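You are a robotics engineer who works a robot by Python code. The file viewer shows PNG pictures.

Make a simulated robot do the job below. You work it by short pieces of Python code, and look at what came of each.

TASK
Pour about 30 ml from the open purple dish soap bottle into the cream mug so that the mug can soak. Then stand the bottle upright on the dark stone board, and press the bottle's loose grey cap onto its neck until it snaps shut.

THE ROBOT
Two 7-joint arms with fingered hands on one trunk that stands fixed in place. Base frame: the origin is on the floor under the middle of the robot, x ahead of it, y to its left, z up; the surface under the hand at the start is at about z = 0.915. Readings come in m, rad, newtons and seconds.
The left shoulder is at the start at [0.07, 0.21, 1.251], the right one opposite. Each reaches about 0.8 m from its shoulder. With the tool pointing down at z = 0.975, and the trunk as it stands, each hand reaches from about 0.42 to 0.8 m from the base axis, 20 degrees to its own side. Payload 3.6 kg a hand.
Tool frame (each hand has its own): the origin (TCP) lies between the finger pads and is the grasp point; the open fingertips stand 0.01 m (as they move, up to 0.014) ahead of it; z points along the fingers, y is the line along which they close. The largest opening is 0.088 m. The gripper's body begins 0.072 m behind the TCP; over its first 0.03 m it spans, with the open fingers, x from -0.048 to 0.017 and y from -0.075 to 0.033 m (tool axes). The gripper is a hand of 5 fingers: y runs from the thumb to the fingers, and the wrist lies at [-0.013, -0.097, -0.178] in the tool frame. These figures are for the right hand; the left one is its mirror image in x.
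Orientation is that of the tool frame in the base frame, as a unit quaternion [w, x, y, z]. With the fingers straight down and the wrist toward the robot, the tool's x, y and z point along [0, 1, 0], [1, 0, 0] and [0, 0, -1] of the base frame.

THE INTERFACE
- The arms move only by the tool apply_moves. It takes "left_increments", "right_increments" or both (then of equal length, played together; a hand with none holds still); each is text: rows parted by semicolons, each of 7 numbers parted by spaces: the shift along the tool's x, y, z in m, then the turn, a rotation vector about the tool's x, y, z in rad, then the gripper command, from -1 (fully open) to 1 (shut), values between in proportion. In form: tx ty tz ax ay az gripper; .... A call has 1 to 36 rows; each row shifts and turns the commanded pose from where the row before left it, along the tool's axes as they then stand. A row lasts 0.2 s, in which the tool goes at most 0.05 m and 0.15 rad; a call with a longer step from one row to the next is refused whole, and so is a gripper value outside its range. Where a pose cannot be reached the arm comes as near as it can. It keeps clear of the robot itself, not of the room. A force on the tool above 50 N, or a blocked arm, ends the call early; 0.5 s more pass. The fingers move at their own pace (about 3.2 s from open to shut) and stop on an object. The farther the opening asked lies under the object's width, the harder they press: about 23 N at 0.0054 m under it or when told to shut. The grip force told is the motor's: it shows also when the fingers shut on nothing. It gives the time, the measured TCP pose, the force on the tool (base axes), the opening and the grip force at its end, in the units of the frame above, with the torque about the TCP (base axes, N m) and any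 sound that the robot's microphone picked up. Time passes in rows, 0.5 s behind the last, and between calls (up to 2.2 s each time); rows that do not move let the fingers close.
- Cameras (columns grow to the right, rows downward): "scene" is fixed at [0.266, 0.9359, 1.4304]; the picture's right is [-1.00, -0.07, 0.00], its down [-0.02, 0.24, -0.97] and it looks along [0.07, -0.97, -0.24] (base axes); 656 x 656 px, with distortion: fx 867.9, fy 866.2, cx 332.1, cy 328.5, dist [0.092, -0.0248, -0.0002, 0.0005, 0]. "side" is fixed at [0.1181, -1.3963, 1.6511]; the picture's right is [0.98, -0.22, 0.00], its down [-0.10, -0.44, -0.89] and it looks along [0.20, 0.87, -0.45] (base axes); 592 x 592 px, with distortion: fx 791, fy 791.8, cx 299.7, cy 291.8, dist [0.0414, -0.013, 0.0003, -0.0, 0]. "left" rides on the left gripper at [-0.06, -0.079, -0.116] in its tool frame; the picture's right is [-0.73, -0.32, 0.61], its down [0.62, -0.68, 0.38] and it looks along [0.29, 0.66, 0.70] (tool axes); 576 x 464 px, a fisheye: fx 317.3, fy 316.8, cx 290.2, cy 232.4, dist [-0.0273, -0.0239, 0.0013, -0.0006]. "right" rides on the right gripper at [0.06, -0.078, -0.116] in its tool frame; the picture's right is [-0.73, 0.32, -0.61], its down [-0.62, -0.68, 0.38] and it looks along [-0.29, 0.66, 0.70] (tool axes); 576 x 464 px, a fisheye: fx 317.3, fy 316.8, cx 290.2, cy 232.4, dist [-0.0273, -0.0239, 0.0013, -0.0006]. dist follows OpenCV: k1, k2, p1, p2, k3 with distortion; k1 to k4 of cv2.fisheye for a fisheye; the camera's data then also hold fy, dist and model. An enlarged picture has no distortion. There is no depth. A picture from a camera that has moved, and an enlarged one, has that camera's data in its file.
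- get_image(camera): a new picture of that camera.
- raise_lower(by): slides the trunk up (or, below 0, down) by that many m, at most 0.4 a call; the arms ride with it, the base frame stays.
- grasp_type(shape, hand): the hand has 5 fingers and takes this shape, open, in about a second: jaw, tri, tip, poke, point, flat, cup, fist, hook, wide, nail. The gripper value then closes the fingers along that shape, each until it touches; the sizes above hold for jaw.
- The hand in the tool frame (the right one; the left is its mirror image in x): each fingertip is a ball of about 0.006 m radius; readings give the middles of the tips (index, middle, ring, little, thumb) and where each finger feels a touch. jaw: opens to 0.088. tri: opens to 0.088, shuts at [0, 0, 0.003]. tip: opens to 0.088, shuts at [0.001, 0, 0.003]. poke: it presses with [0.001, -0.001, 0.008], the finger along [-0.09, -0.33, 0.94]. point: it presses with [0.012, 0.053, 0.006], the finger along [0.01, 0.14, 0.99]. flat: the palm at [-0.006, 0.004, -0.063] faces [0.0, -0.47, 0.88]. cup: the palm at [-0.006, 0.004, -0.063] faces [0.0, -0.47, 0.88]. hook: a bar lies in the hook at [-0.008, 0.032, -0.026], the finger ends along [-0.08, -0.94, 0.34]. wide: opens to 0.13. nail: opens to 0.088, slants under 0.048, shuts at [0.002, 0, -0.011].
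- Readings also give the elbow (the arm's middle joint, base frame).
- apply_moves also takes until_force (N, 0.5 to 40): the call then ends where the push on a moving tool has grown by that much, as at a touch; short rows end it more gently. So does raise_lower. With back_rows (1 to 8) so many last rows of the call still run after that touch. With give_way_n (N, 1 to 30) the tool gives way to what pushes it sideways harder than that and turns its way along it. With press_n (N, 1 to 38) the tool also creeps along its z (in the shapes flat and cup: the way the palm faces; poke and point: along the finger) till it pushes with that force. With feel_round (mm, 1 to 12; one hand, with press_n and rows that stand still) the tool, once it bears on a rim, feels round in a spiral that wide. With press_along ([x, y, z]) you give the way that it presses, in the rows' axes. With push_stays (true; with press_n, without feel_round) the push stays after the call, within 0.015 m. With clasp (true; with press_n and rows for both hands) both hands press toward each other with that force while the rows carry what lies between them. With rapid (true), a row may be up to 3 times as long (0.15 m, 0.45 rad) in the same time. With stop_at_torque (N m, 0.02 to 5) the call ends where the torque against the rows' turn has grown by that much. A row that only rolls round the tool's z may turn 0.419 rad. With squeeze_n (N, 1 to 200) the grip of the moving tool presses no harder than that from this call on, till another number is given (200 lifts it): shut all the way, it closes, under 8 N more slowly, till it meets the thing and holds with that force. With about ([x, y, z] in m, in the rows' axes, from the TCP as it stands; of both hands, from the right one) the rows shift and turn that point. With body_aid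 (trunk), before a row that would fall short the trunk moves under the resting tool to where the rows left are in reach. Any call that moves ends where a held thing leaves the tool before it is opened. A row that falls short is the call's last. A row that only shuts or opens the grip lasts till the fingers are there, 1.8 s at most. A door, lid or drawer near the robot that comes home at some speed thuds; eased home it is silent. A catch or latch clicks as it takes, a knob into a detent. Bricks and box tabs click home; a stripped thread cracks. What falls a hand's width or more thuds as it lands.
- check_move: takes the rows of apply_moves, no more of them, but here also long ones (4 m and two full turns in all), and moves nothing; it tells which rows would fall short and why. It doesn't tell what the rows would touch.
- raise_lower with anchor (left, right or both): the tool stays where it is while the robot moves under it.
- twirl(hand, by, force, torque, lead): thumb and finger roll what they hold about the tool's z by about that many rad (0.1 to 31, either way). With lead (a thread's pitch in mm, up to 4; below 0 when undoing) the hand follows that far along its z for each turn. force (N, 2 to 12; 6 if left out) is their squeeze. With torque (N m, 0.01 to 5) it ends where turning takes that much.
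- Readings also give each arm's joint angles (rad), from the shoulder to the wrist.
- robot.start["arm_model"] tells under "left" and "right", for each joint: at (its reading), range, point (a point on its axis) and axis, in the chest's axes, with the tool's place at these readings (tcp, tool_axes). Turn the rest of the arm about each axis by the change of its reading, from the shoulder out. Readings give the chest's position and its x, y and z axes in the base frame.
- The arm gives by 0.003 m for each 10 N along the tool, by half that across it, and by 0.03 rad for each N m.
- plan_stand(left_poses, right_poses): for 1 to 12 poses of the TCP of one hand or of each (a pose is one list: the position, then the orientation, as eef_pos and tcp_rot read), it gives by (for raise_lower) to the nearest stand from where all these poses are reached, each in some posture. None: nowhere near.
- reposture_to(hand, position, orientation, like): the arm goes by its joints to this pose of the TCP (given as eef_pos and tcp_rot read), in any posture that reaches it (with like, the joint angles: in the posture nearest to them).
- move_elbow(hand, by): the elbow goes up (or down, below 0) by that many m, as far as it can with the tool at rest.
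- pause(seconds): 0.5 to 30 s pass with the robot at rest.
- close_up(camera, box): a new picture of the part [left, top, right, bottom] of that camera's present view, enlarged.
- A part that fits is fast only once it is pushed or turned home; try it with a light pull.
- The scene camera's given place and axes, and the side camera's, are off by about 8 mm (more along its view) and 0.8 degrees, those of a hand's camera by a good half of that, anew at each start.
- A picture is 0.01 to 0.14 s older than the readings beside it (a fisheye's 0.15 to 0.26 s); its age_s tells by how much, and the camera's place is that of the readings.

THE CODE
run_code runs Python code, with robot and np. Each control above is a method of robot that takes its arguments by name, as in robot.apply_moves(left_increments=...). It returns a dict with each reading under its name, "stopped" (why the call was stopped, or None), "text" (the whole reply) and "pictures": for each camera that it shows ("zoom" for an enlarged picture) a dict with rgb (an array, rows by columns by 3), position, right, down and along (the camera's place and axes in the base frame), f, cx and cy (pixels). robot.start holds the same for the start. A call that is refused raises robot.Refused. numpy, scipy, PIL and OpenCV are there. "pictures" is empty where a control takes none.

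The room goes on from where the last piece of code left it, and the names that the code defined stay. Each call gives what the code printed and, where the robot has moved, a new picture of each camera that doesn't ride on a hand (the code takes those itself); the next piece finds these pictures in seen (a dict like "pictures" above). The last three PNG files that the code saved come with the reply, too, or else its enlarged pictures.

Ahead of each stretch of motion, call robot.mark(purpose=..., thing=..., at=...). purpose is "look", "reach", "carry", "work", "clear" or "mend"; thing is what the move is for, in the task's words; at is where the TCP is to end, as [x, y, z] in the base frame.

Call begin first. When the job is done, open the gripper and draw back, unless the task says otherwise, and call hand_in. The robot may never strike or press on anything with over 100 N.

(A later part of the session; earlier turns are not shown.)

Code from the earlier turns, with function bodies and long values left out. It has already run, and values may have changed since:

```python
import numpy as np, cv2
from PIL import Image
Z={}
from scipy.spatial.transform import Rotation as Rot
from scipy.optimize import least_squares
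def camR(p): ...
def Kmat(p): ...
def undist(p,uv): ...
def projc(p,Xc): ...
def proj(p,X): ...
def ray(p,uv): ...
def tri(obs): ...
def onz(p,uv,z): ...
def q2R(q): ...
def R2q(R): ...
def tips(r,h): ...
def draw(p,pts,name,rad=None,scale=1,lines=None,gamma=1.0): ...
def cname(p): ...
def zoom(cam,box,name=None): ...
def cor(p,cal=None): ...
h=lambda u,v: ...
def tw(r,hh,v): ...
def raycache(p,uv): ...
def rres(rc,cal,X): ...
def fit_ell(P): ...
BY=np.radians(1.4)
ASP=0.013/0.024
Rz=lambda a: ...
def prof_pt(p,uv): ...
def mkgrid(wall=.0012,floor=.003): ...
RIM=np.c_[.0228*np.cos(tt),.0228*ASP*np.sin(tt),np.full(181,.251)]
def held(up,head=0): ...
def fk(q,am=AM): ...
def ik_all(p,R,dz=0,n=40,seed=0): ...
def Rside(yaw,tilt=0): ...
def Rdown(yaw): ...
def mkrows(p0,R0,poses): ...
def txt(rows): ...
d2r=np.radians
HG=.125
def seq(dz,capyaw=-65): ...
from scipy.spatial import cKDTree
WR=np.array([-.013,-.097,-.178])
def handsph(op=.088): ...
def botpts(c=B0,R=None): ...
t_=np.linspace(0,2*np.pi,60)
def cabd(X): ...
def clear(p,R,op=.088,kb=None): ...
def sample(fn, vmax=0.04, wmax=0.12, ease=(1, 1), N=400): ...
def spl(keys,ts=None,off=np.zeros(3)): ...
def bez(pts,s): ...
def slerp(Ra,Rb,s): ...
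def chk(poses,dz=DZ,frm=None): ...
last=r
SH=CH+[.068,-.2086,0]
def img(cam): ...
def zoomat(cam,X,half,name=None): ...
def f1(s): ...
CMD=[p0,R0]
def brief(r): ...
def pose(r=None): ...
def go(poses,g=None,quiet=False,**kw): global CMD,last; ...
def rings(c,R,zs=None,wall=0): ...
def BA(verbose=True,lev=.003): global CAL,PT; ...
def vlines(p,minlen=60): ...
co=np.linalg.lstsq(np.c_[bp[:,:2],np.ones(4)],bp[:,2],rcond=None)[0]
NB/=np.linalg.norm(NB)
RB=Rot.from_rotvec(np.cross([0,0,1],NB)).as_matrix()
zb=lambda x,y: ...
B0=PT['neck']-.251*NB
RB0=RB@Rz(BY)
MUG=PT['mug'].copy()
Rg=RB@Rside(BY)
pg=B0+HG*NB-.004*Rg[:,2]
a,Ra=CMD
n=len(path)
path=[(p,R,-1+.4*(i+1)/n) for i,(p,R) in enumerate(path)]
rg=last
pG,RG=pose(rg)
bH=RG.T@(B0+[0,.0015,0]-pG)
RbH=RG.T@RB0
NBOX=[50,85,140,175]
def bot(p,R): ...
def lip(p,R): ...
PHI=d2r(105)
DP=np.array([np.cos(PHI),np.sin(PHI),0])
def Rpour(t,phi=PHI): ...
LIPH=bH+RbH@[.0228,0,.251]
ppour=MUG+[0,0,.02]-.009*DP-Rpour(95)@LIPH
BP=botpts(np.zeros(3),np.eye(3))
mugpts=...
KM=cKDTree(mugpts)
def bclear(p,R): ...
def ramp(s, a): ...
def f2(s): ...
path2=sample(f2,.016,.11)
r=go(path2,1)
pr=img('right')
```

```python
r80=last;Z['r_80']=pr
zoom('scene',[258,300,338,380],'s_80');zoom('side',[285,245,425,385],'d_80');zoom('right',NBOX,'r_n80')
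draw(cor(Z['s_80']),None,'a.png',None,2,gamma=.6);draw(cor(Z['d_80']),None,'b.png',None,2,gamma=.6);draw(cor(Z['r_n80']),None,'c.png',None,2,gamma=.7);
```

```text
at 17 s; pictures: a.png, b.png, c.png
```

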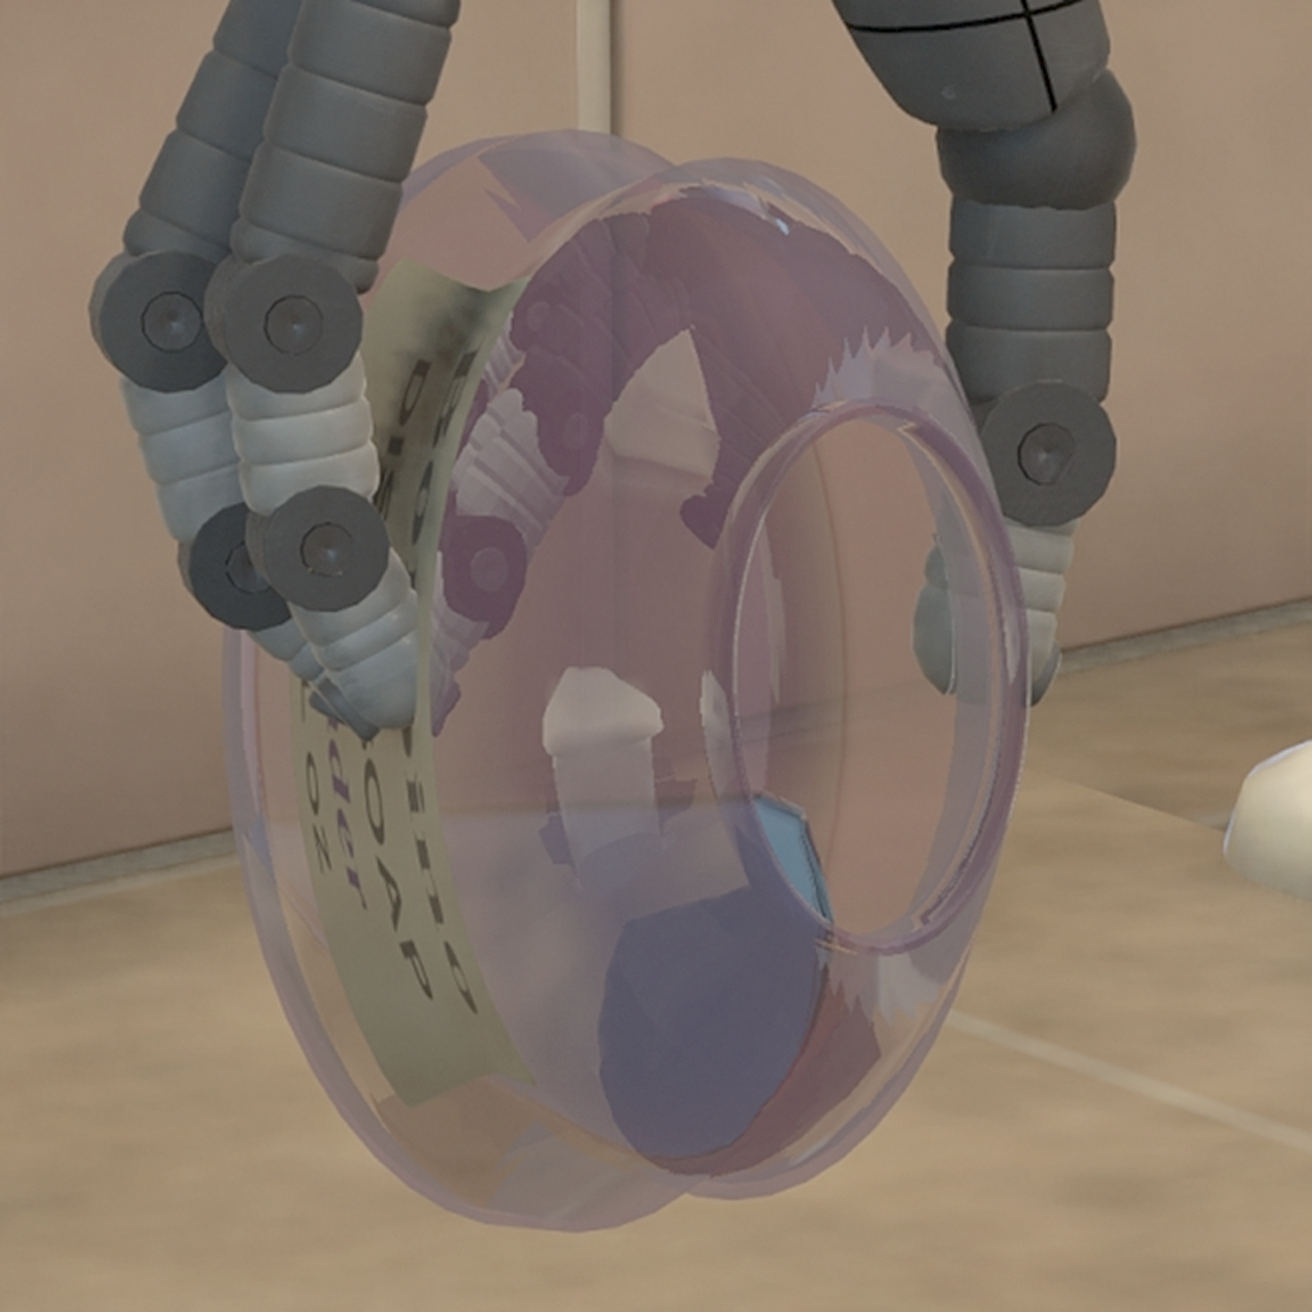

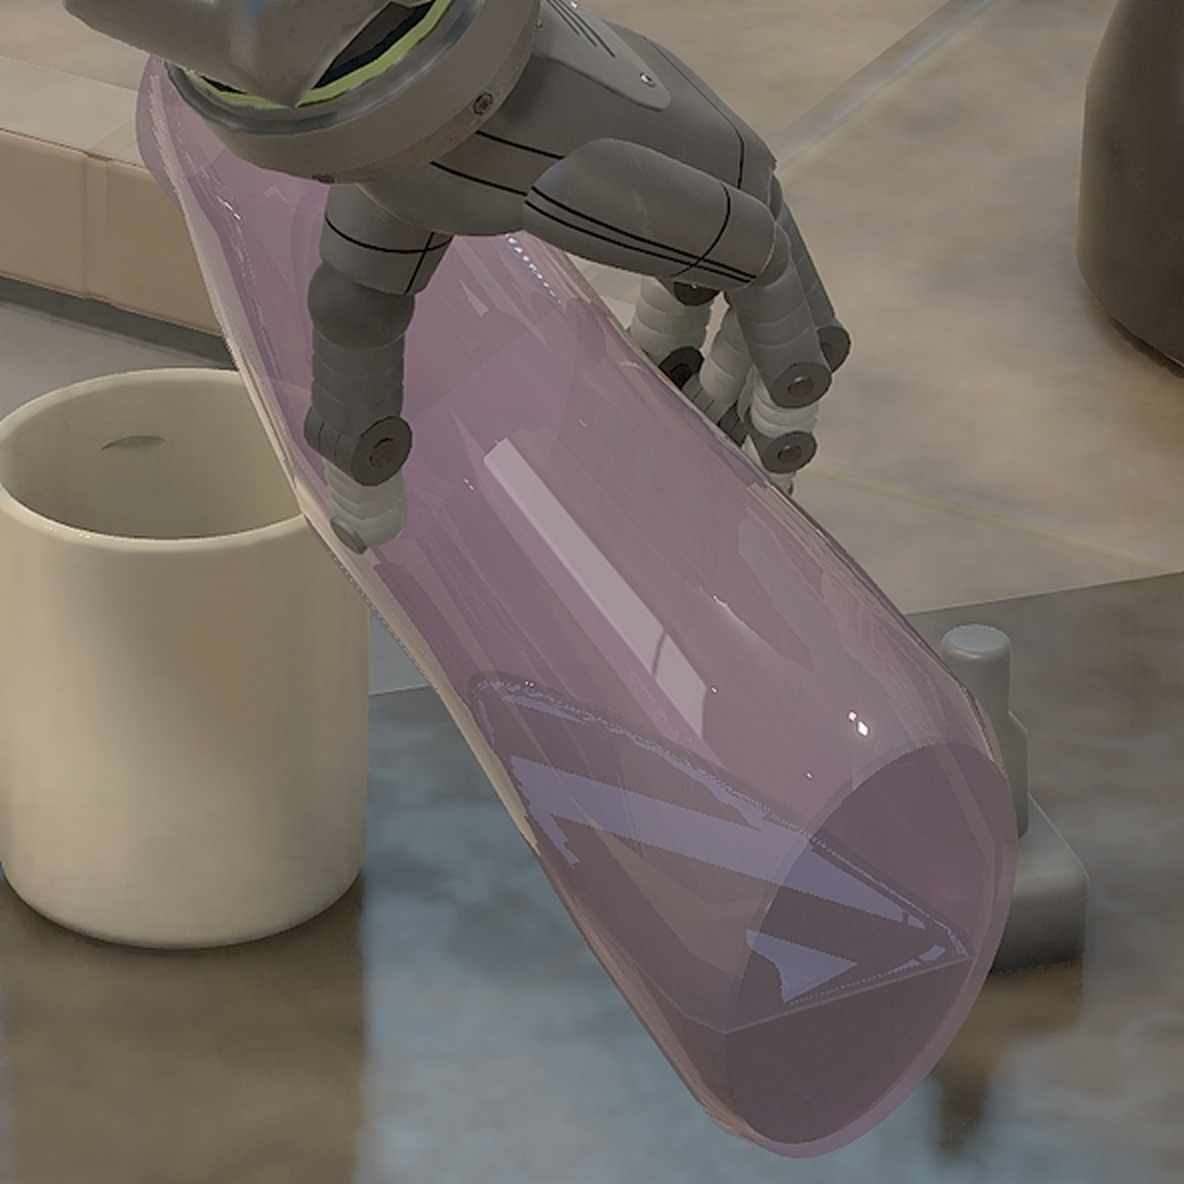

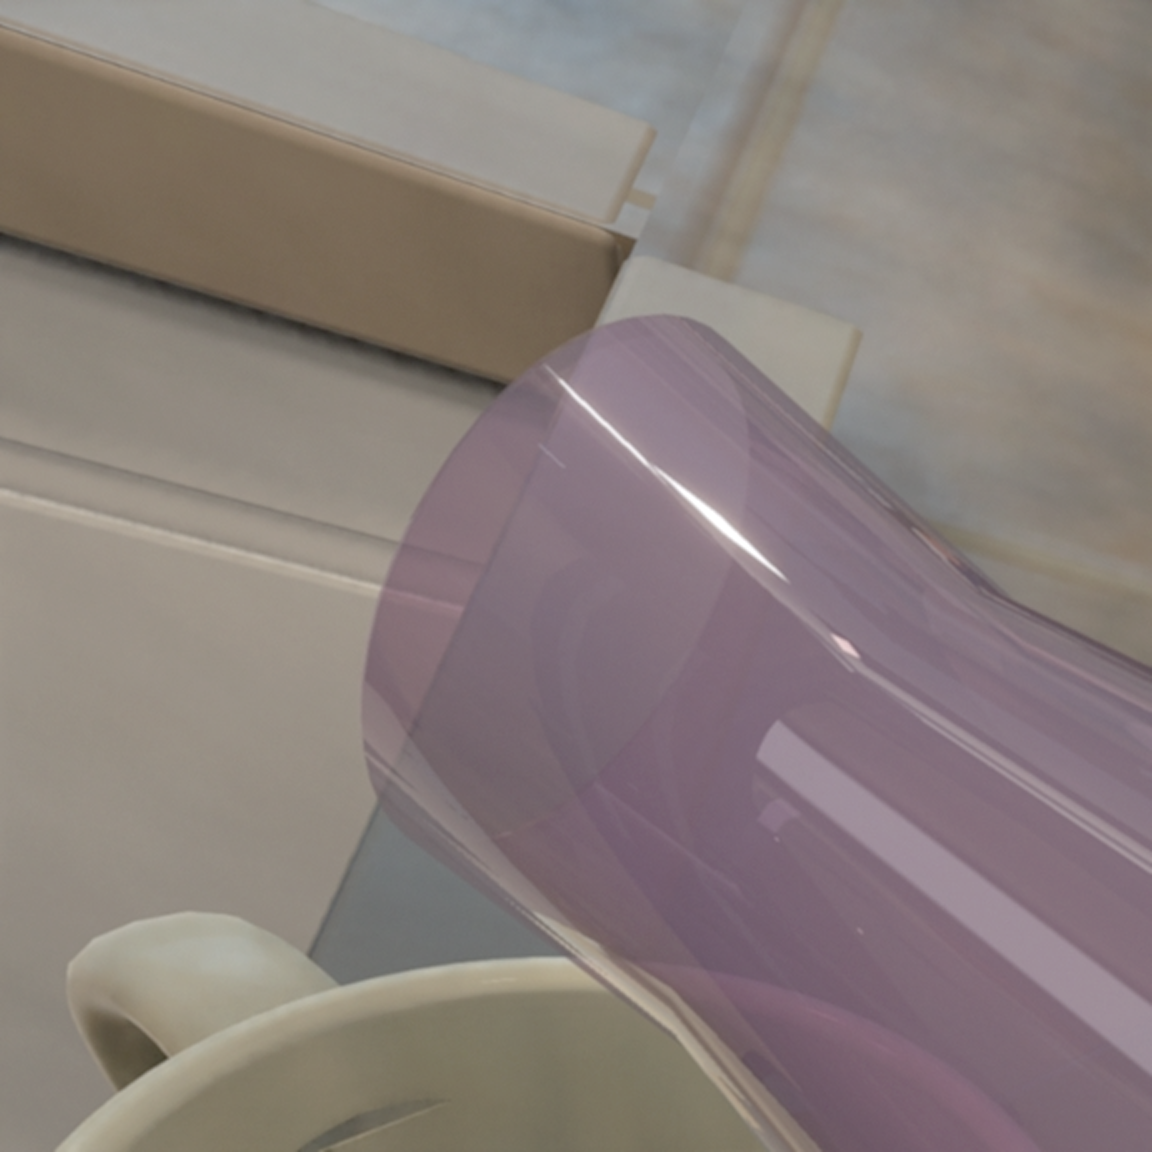

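```python
PZ=np.array([0,.0025,.0095,.045,.107,.160,.207,.2325,.251]);PA=np.array([.046,.051,.0555,.0555,.0472,.0478,.0353,.024,.024])
def rays(p,pts,two=True):
    q=cor(p);return [ray(q,h(*a) if two else a) for a in pts]
def sil_res(o,d,c,R):
    o=R.T@(o-c);d=R.T@d;t0=(np.array([0,0,.125])-o)@d;t=t0+np.linspace(-.15,.15,1201);X=o+t[:,None]*d
    rho=np.hypot(X[:,0],X[:,1]/ASP)+1e-9;gn=np.hypot(X[:,0],X[:,1]/ASP**2)/rho
    return np.maximum((rho-np.interp(X[:,2],PZ,PA))/gn,np.maximum(-X[:,2],X[:,2]-.251)).min()
TT=np.linspace(0,2*np.pi,721)
def ring_res(o,d,c,R,z=.251,a=.024,asp=None):
    X=np.c_[a*np.cos(TT),a*(asp or ASP)*np.sin(TT),np.full(len(TT),z)]@R.T+c-o;X=X-np.outer(X@d,d)
    A=X[:-1];E=X[1:]-A;u=np.clip(-(A*E).sum(1)/(E*E).sum(1),0,1);Q=A+u[:,None]*E;n=np.linalg.norm(Q,axis=1);i=n.argmin()
    return n[i]*np.sign(np.cross(E[i],Q[i])@d)
def fitbot(rim,sil,c0,Rb0,prior=(.02,.2)):
    m=c0+Rb0@[0,0,.125]
    def un(x):
        R=Rot.from_rotvec(x[3:]).as_matrix()@Rb0;return m+x[:3]-R@[0,0,.125],R
    def f(x):
        c,R=un(x);return np.r_[[ring_res(o,d,c,R)/.0005 for o,d in rim],[sil_res(o,d,c,R)/.0005 for o,d in sil],x[:3]/prior[0],x[3:]/prior[1]]
    so=least_squares(f,np.zeros(6),x_scale=[.001]*3+[.01]*3,loss='soft_l1');print('res mm',np.round(so.fun[:-6]*.5,1));return un(so.x)
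rim=rays(Z['s_80'],[(865,400),(940,428),(1000,515),(1029,660),(1010,820),(955,925),(880,955),(800,915),(740,790),(722,660),(742,520),(795,432)])+rays(Z['r_n80'],[(665,315),(590,331),(500,395),(420,505),(375,620),(361,715),(378,790)])+rays(Z['l_80'],[(658,548),(720,507),(790,530),(817,575),(760,613),(685,592)])
sil=rays(Z['s_80'],[(565,129),(725,157),(575,1232),(735,1198),(222,690),(290,1030),(900,1095),(900,275),(450,160)])+rays(Z['d_80'],[(136,120),(230,360),(385,630),(600,965),(700,1112),(810,1158),(940,1055),(1016,850),(960,682),(850,555),(590,280)])+rays(Z['r_n80'],[(850,450),(1100,648),(560,948),(740,1110)])
cb,Rb=fitbot(rim,sil,*bot(*pose()))
p,R=pose();bH0,RbH0=bH.copy(),RbH.copy();bH=R.T@(cb-p);RbH=R.T@Rb
print('inhand',bH,np.degrees(Rot.from_matrix(RbH@RbH0.T).as_rotvec()),bH+RbH@[0,0,.128],lip(p,R))
G,W=mkgrid()
up=Rb.T@[0,0,1.]
for a in[(725,1032),(972,955)]:
    o,d=ray(cor(Z['d_80']),h(*a));t=(.003-(o-cb)@Rb[:,2])/(d@Rb[:,2]);X=o+t*d;print(X,Rb.T@(X-cb),W[G@up+cb[2]<X[2]].sum())
print('upright level',(PT['liq']-B0)@NB,[(z,round(W[G[:,2]<z].sum(),1)) for z in(.021,.022,.023)])
# mug
mo=rays(Z['r_mug80'],[(211,500),(245,385),(350,288),(490,227),(630,203),(250,620),(340,697),(480,752),(630,769),(780,755),(900,710),(1000,630),(1066,480),(950,280)])
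mi=rays(Z['r_mug80'],[(263,495),(300,390),(400,300),(520,250),(650,229),(300,600),(400,683),(520,722),(630,735),(780,717),(900,668),(990,590)])
mf=rays(Z['r_mug80'],[(520,708),(560,657),(620,618),(700,582),(790,568),(870,578),(945,612)])
lf=rays(Z['l_80'],[(485,637),(520,613),(575,603),(640,612),(700,643),(740,685),(754,730),(742,768)])
lo=rays(Z['l_80'],[(452,630),(490,565),(610,527),(830,625),(857,700),(810,770),(680,803),(560,775),(480,705)])
def fitring(rs,c,a,free):
    def un(x):
        v=np.r_[c,a];v[free]+=x;return v
    so=least_squares(lambda x:[ring_res(o,d,un(x)[:3],RB,0,un(x)[3],1)*1000 for o,d in rs],np.zeros(len(free)),x_scale=.001);return un(so.x),np.round(np.abs(so.fun).max(),2)
print('rim right',fitring(mo,MUG-[0,0,.002],.0403,[0,1,2]));print('rim left',fitring(lo,MUG-[0,0,.002],.0403,[0,1]))
mR=fitring(mo,MUG-[0,0,.002],.0403,[0,1,3])[0];mL=fitring(lo,MUG-[0,0,.002],.0403,[0,1])[0];print(mR)
print('inner',fitring(mi,mR[:3],.036,[2,3]))
for nm,rs,m in(('R',mf,mR),('L',lf,mL)):
    so=least_squares(lambda x:[ring_res(o,d,m[:3],RB,x[0],x[1],1)*1000 for o,d in rs],[-.085,.035],x_scale=.001);print(nm,so.x,np.round(so.fun,2))
```

```text
res mm [ 0.   0.1 -0.1 -0.   0.1 -0.   0.2 -0.3 -0.4 -0.7 -1.  -0.7 -0.4 -0.   0.3  0.3  0.2  0.2 -0.1 -0.1 -0.   0.7 -0.1 -0.4  0.1  0.3  0.6 -0.7 -0.2
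  0.2  0.5 -0.1  0.6 -0.4  0.6  1.2  0.2 -0.1  0.8  0.4  0.2  0.1  0.1 -0.   0.6 -0.5 -0.6 -0.2 -0. ]
inhand [-0.1292 -0.0017  0.017 ] [-0.8349  5.4899 -0.4144] [-0.0017 -0.002   0.0052] (array([ 0.3855, -0.2381,  1.0881]), np.float64(74.85581155337258))
[ 0.4233 -0.4794  1.0356] [0.0095 0.0273 0.003 ] 107.57035799342282
[ 0.4721 -0.4661  1.0361] [ 0.0101 -0.0232  0.003 ] 109.99635532027334
upright level 0.022488230733719115 [(0.021, np.float64(87.9)), (0.022, np.float64(92.9)), (0.023, np.float64(97.9))]
rim right (array([ 0.3856, -0.2318,  1.0208,  0.0403]), np.float64(0.55))
rim left (array([ 0.3845, -0.2325,  1.0219,  0.0403]), np.float64(0.95))
[ 0.3853 -0.2324  1.0219  0.0401]
inner (array([ 0.3853, -0.2324,  1.0217,  0.0359]), np.float64(0.28))
R [-0.0898  0.0348] [ 0.21  0.11  0.69  0.07 -0.39 -0.4  -0.27]
L [-0.0822  0.0335] [-0.19 -0.43 -0.35 -0.39  0.32  0.49  0.39  0.17]
at 17 s; pictures: none, as the robot has not moved
```

```python
MUGF=MUG-.088*NB
zoomat('left',MUG-[0,0,.04],26,'l_ref');zoomat('right',MUGF+[0.008,.012,0.003],34,'r_ref')
LIPH=bH+RbH@[.0228,0,.251]
ppour=MUG+[0,0,.022]-.008*DP-Rpour(95)@LIPH;print(ppour)
a,Ra=CMD
path=sample(lambda s:(a*(1-s)+ppour*s,slerp(Ra,Rpour(86),s)),.016,.05)
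robot.mark(purpose='work',thing='purple dish soap bottle',at=[float(a) for a in ppour])
r=go(path,1);print(lip(*pose()))
SBOX=[258,300,338,400];DBOX=[285,245,425,385]
def look(tag):
    zoom('scene',SBOX,'s_'+tag);zoom('side',DBOX,'d_'+tag);zoom('right',NBOX,'r_n'+tag);zoomat('left',MUG+[0.01,-.04,.02],55,'l_'+tag);zoomat('right',MUG-[0,0,.03],65,'r_mug'+tag)
    rg_=rings(*bot(*pose()),[.0095,.16,.251])
    draw(cor(Z['s_'+tag]),None,'a.png',None,2,rg_,gamma=.6);draw(cor(Z['d_'+tag]),None,'b.png',None,2,rg_,gamma=.6)
    i1=draw(cor(Z['r_n'+tag]),None,None,None,1,rg_[-1:],gamma=.7);i2=draw(cor(Z['l_'+tag]),None,None,None,1,rg_[-1:],gamma=.8);i3=draw(cor(Z['r_mug'+tag]),None,None,gamma=.7)
    Image.fromarray(np.vstack([np.hstack([i1,i2]),np.hstack([i3,draw(Z['r_n80'],None,None,gamma=.7)])])).save('c.png')
look('86')
```

```text
[ 0.4194 -0.3535  1.0841]
t: 18.9
right_eef_pos: [0.4193, -0.3556, 1.0857]
right_tcp_rot: [0.007, 0.609, 0.793, -0.015]
right_force: [-0.2, -0.3, -2.1]
right_wrist_torque: [0.06, 0.02, -0.02]
right_opening: 0.039
right_gripper_force: 23.2
right_shape: jaw
right_fingertips: [[0.0049, 0.0269, 0.0025], [-0.0085, 0.0267, 0.0029], [-0.0229, 0.0288, 0.0003], [-0.0349, 0.0275, -0.0099], [0.0002, -0.0308, 0.0034]]
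right_touch: [[0.0046, 0.0241, 0.003], [-0.0092, 0.0231, 0.003], [-0.0229, 0.0245, -0.0007], -, [-0.0001, -0.0273, 0.0026]]
right_joint angles: [-0.791, 2.55, -0.332, 2.147, 2.349, 0.496, -0.157]
right_elbow: [0.2658, -0.3897, 1.5507]
right joints allow a turn about the tool's z of: [0.175, -0.175]
chest position: [0.0039, -0.0014, 1.3961]
stopped None err mm [-0.1 -2.1  1.6] deg [-0.42  0.05  0.02]
(array([ 0.3855, -0.238 ,  1.0656]), np.float64(86.38933622049932))
at 19 s; pictures: scene, side, a.png, b.png, c.png
```

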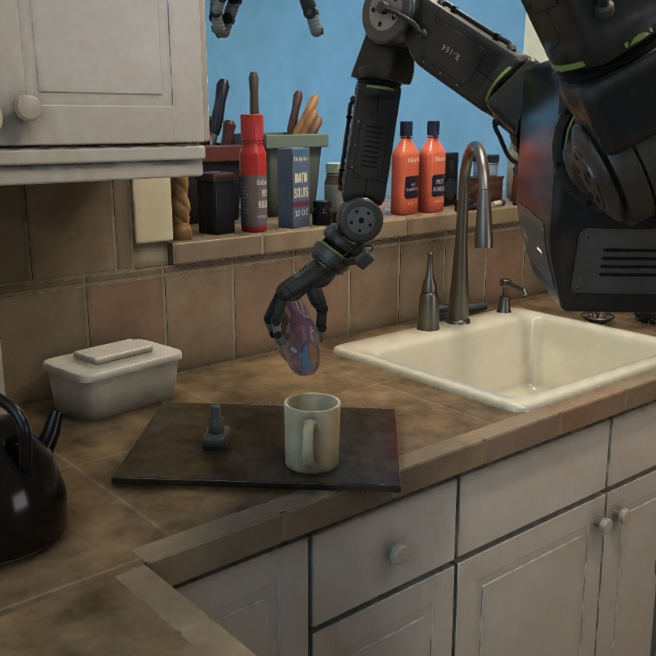

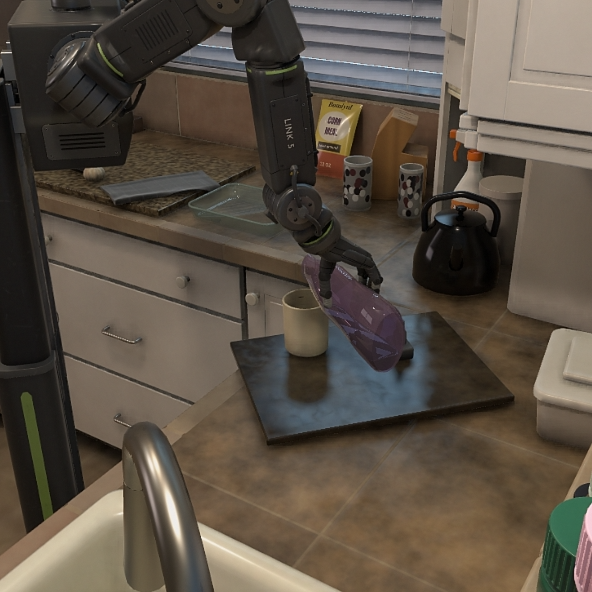

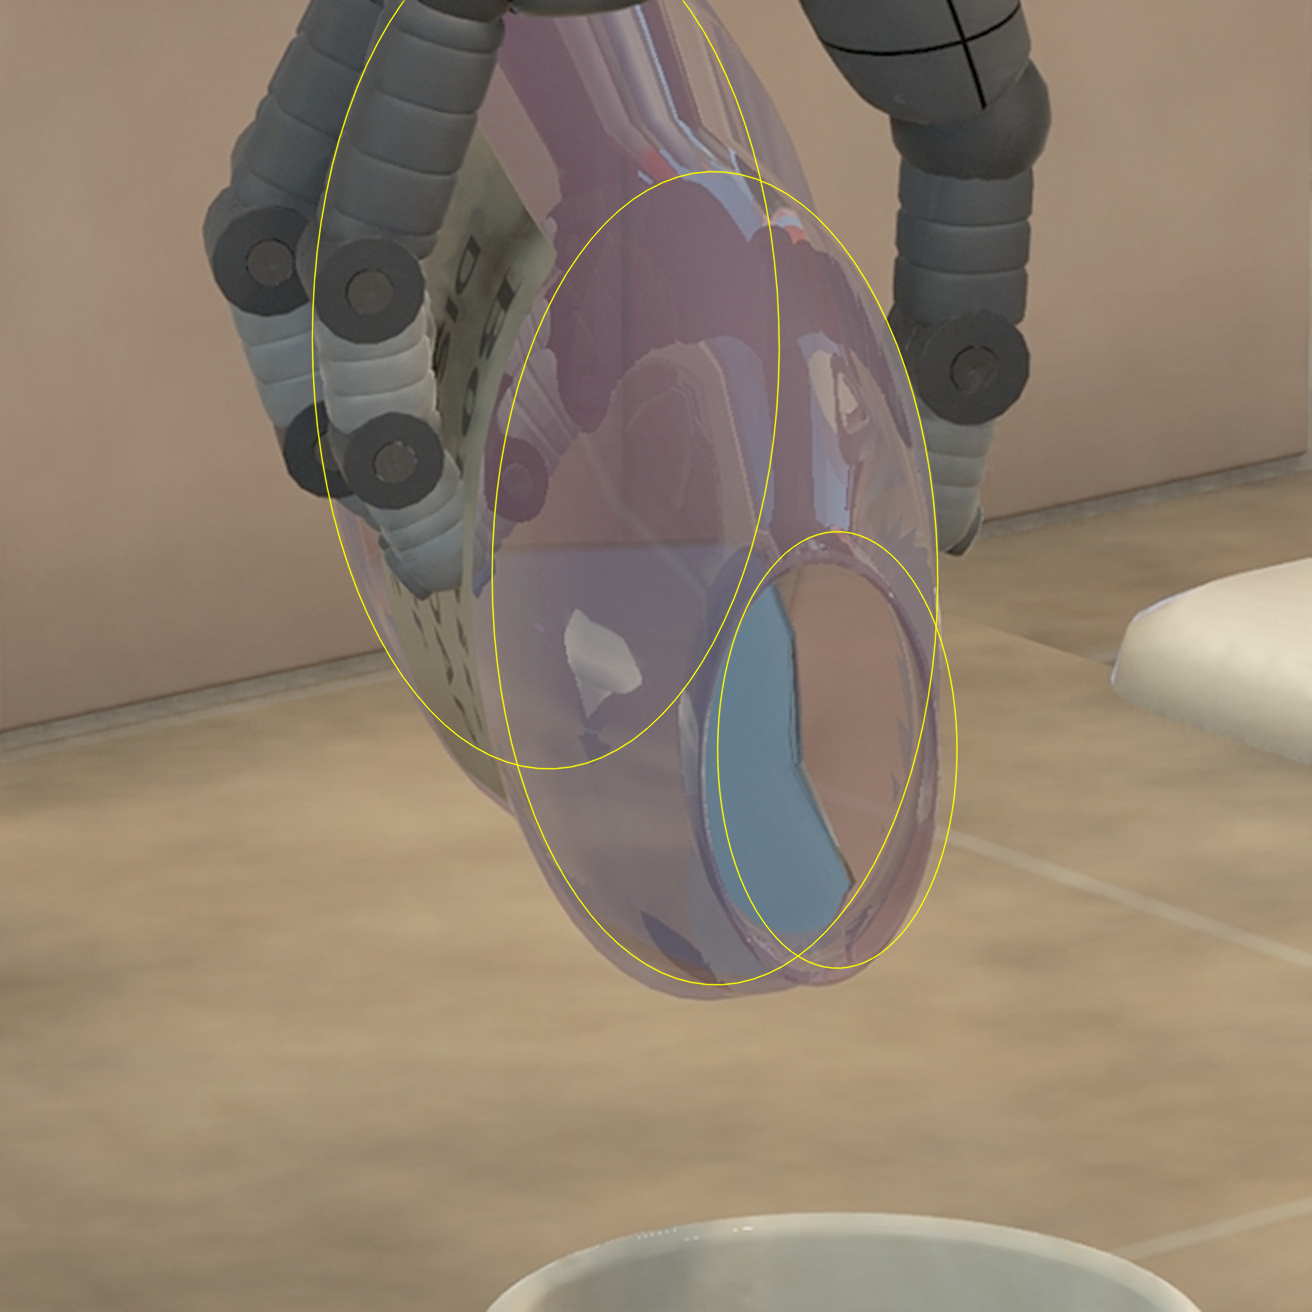

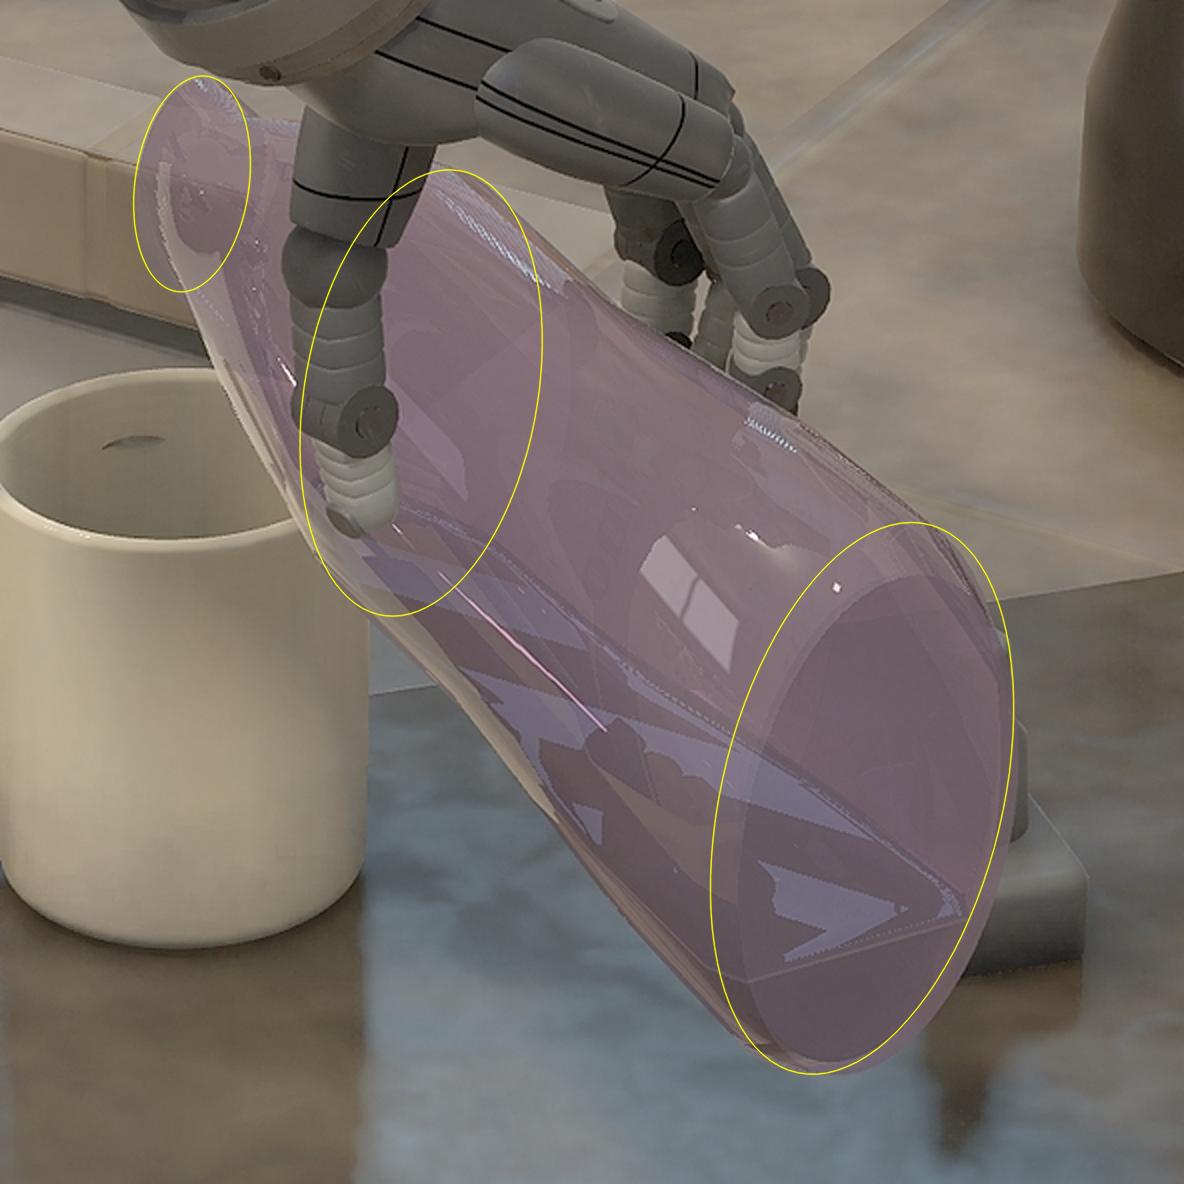

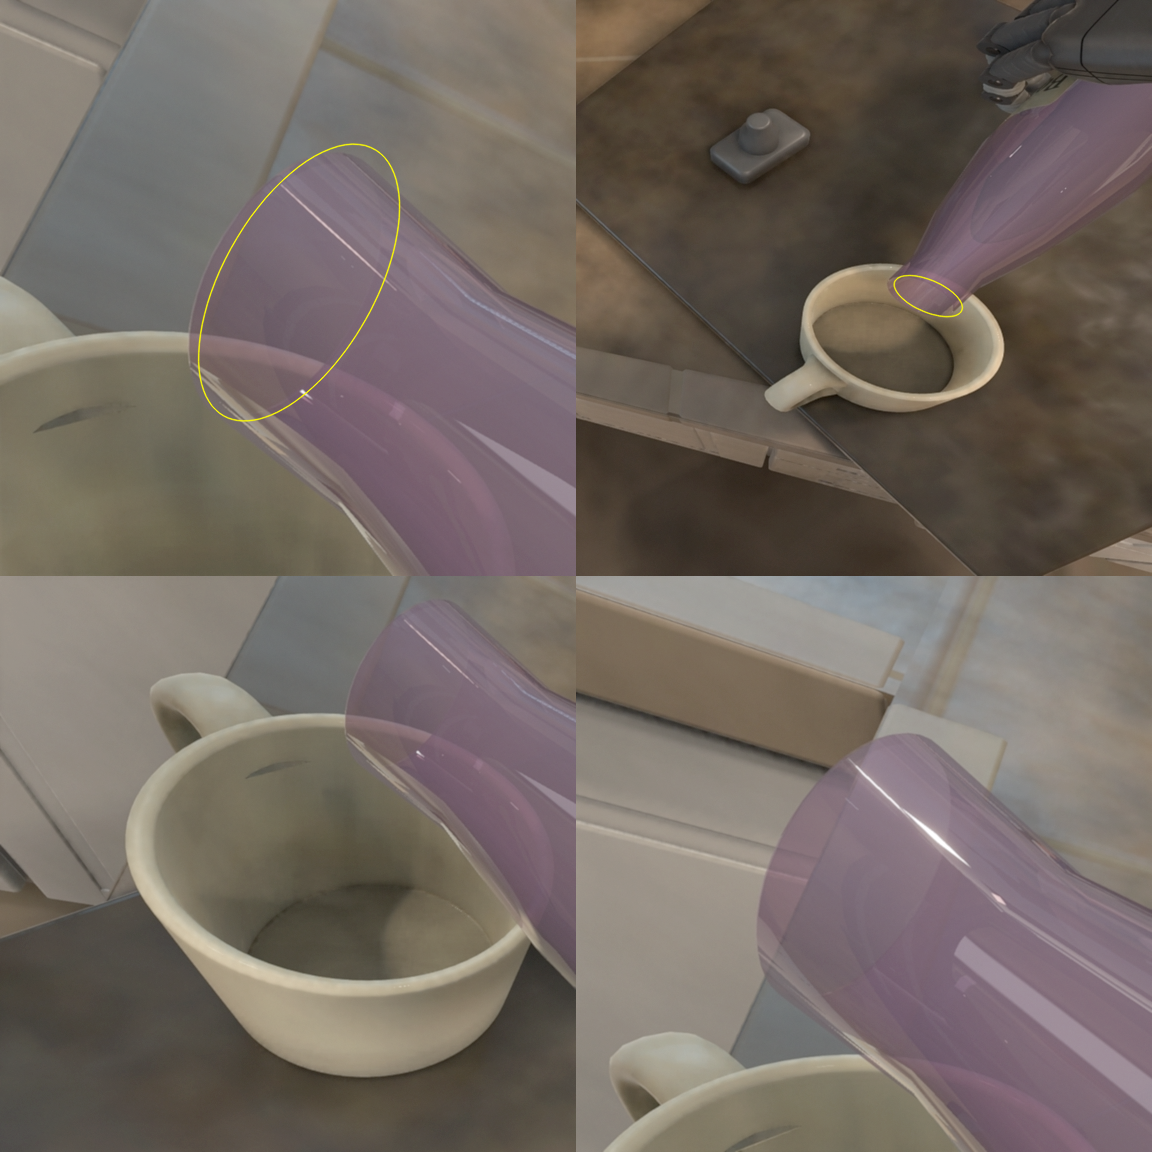

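```python
from scipy.ndimage import map_coordinates, gaussian_filter
def silmask(q,c,R,sc=2):
    H,Wd=q['rgb'].shape[:2];m=np.zeros((H*sc,Wd*sc),np.uint8);rg_=[(proj(q,x)+.5)*sc-.5 for x in rings(c,R)]
    for a,b in zip(rg_[:-1],rg_[1:]): cv2.fillConvexPoly(m,cv2.convexHull(np.round(np.r_[a,b]).astype(np.int32)),255)
    return m
def autosil(p,c,R,rng=10,step=24,thr=.035):
    q=cor(p);m=silmask(q,c,R);ct=max(cv2.findContours(m,cv2.RETR_EXTERNAL,cv2.CHAIN_APPROX_NONE)[0],key=len)[:,0,:].astype(float);ct=(ct+.5)/2-.5
    im=p['rgb'].astype(float);f=gaussian_filter(((im[...,0]*.4+im[...,2]*.6)-im[...,1])/(im.mean(2)+10),.8);H,Wd=f.shape;out=[]
    for i in range(0,len(ct),step):
        t=ct[(i+8)%len(ct)]-ct[i-8];t/=np.linalg.norm(t);n=np.array([-t[1],t[0]]);x=ct[i]
        if min(x)<rng+5 or max(x)>H-rng-5: continue
        k=((x+3*n+.5)*2).astype(int)
        if m[k[1],k[0]]: n=-n
        s=np.arange(-rng-3,rng+3.01,.25);v=np.mean([map_coordinates(f,(x+s[:,None]*n+j*t)[:,::-1].T,order=1) for j in(-2,-1,0,1,2)],axis=0)
        g=np.convolve(v,np.r_[-np.ones(10),0,np.ones(10)]/10,'same');g[:12]=0;g[-12:]=0;j=g.argmax()
        if g[j]>thr and 13<j<len(s)-14: out.append(x+s[j]*n)
    return out
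def autofit(pics,c,R,it=2):
    for k in range(it):
        sil=[];
        for p in pics: sil+=rays(p,autosil(p,c,R,12 if k==0 else 4,40),False)
        m=c+R@[0,0,.125];R0_=R
        def un(x):
            R_=Rot.from_rotvec(x[3:]).as_matrix()@R0_;return m+x[:3]-R_@[0,0,.125],R_
        def f(x):
            c_,R_=un(x);return np.r_[[sil_res(o,d,c_,R_)/.0004 for o,d in sil],x[:3]/.004,x[3:]/.03]
        so=least_squares(f,np.zeros(6),x_scale=[.001]*3+[.01]*3,loss='cauchy',max_nfev=25);c,R=un(so.x)
    print('n',len(sil),'med res mm',np.round(np.median(np.abs(so.fun[:-6]))*.4,2),'tilt',round(np.degrees(np.arccos(R[2,2])),2))
    return c,R
c80,R80=autofit([Z['s_80'],Z['d_80']],*bot(*pose(r80)))
c86,R86=autofit([Z['s_86'],Z['d_86']],*bot(*pose()))
def volfloor(p,pts,cb,Rb):
    up=Rb.T@[0,0,1.]
    for a in pts:
        o,d=ray(cor(p),h(*a));t=(.003-(o-cb)@Rb[:,2])/(d@Rb[:,2]);X=o+t*d;print(X,Rb.T@(X-cb),round(W[G@up+cb[2]<X[2]].sum(),1),'lip z',(RIM@up).min()+cb[2])
volfloor(Z['d_80'],[(725,1032),(972,955)],c80,R80);volfloor(Z['d_86'],[(748,983),(966,918)],c86,R86);volfloor(Z['s_86'],[(600,542)],c86,R86);volfloor(Z['s_80'],[(500,805)],c80,R80)
X=RIM@R86.T+c86;print(X[X[:,2].argmin()])
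print([(t,round(held(Rot.from_rotvec([0,d2r(t),0]).as_matrix().T@[0,0,1.]))) for t in np.arange(91,97.1,.5)])
print(chk([(ppour,Rpour(t)) for t in(89,92,94,96,98,100,104)],0,CMD))
```

```text
n 98 med res mm 0.22 tilt 75.04
n 79 med res mm 0.24 tilt 86.55
[ 0.423  -0.4802  1.0362] [0.0088 0.0281 0.003 ] 110.5 lip z 1.0875612500918017
[ 0.4718 -0.4667  1.0365] [ 0.0101 -0.0226  0.003 ] 112.1 lip z 1.0875612500918017
[ 0.4261 -0.4822  1.0468] [0.0249 0.0233 0.003 ] 104.7 lip z 1.0637457432092978
[ 0.4685 -0.4714  1.0472] [ 0.0244 -0.0205  0.003 ] 108.1 lip z 1.0637457432092978
[ 0.4424 -0.478   1.0456] [0.026  0.0065 0.003 ] 94.9 lip z 1.0637457432092978
[ 0.4506 -0.4718  1.0334] [ 0.0126 -0.0007  0.003 ] 94.8 lip z 1.0875612500918017
[ 0.3874 -0.2367  1.0637]
[(np.float64(91.0), 143), (np.float64(91.5), 135), (np.float64(92.0), 122), (np.float64(92.5), 109), (np.float64(93.0), 99), (np.float64(93.5), 90), (np.float64(94.0), 77), (np.float64(94.5), 69), (np.float64(95.0), 60), (np.float64(95.5), 49), (np.float64(96.0), 44), (np.float64(96.5), 35), (np.float64(97.0), 26)]
right hand would fall short: row 7 (row 7: joint 2, 5 at its end (1 is at the shoulder); short by 0.001 m and 0.052 rad; another posture of the arm reaches the last pose; with body_aid the robot looks for a place from which the rows are in reach)
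at 19 s; pictures: scene, side
```

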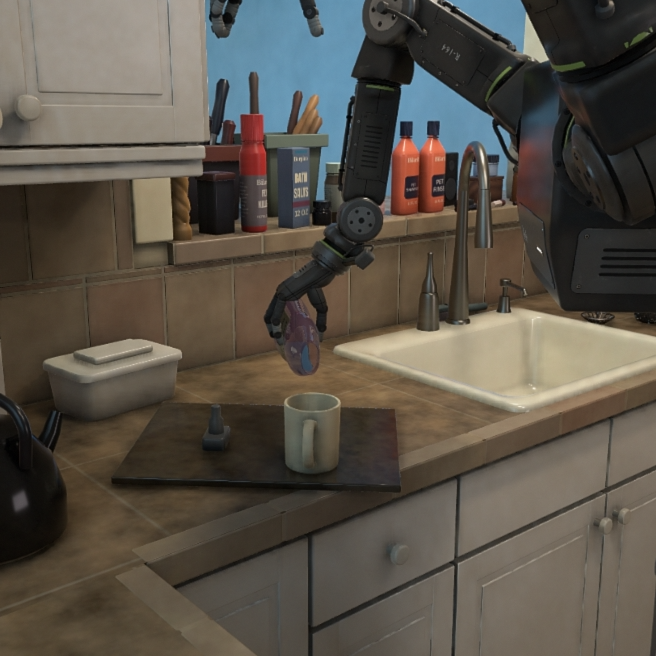

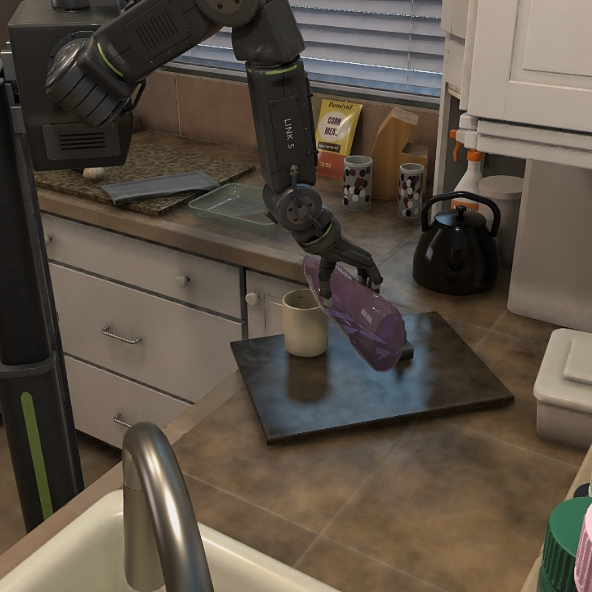

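```python
r=go([(ppour,Rpour(t)) for t in(87.5,89.5,91.3,92.4,92.9)],1);print(lip(*pose()))
def look2(tag):
    zoom('scene',[258,310,348,410],'s_'+tag);zoom('side',DBOX,'d_'+tag);zoomat('left',MUG+[0.003,-.012,-.02],34,'l_'+tag);zoomat('right',MUG-[0,0,.025],62,'r_mug'+tag)
    c,R=autofit([Z['s_'+tag],Z['d_'+tag]],*bot(*pose()));X=RIM@R.T+c;print('lip',X[X[:,2].argmin()],'held',held(R.T@[0,0,1.]))
    draw(Z['s_'+tag],None,'a.png',None,2,gamma=.6);draw(Z['l_'+tag],None,'b.png',None,2,gamma=.7);draw(Z['r_mug'+tag],None,'c.png',None,2,gamma=.7)
    return c,R
c93,R93=look2('93')
```

```text
t: 20.4
right_eef_pos: [0.4202, -0.3539, 1.0862]
right_tcp_rot: [0.055, 0.608, 0.791, -0.05]
right_force: [-1.1, 0.8, -2.8]
right_wrist_torque: [0.04, 0.03, 0.04]
right_opening: 0.039
right_gripper_force: 22.9
right_shape: jaw
right_fingertips: [[0.0049, 0.0269, 0.0025], [-0.0085, 0.0267, 0.0029], [-0.0229, 0.0288, 0.0003], [-0.0349, 0.0275, -0.0099], [0.0002, -0.0308, 0.0034]]
right_touch: [[0.0053, 0.0235, 0.003], [-0.0094, 0.0238, 0.003], [-0.0225, 0.024, -0.0002], -, [0.0001, -0.0271, 0.0026]]
right_joint angles: [-0.794, 2.557, -0.284, 2.203, 2.663, 0.553, -0.499]
right_elbow: [0.2706, -0.3864, 1.553]
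right joints allow a turn about the tool's z of: [0.0, -2.967]
chest position: [0.0038, -0.0016, 1.3956]
stopped None err mm [ 0.8 -0.4  2.1] deg [-0.29 -0.08  0.02]
(array([ 0.3873, -0.2395,  1.0517]), np.float64(93.19895518097952))
n 67 med res mm 0.28 tilt 94.51
lip [ 0.3897 -0.2395  1.0474] held 69.00787199922945
at 21 s; pictures: scene, side, a.png, b.png, c.png
```

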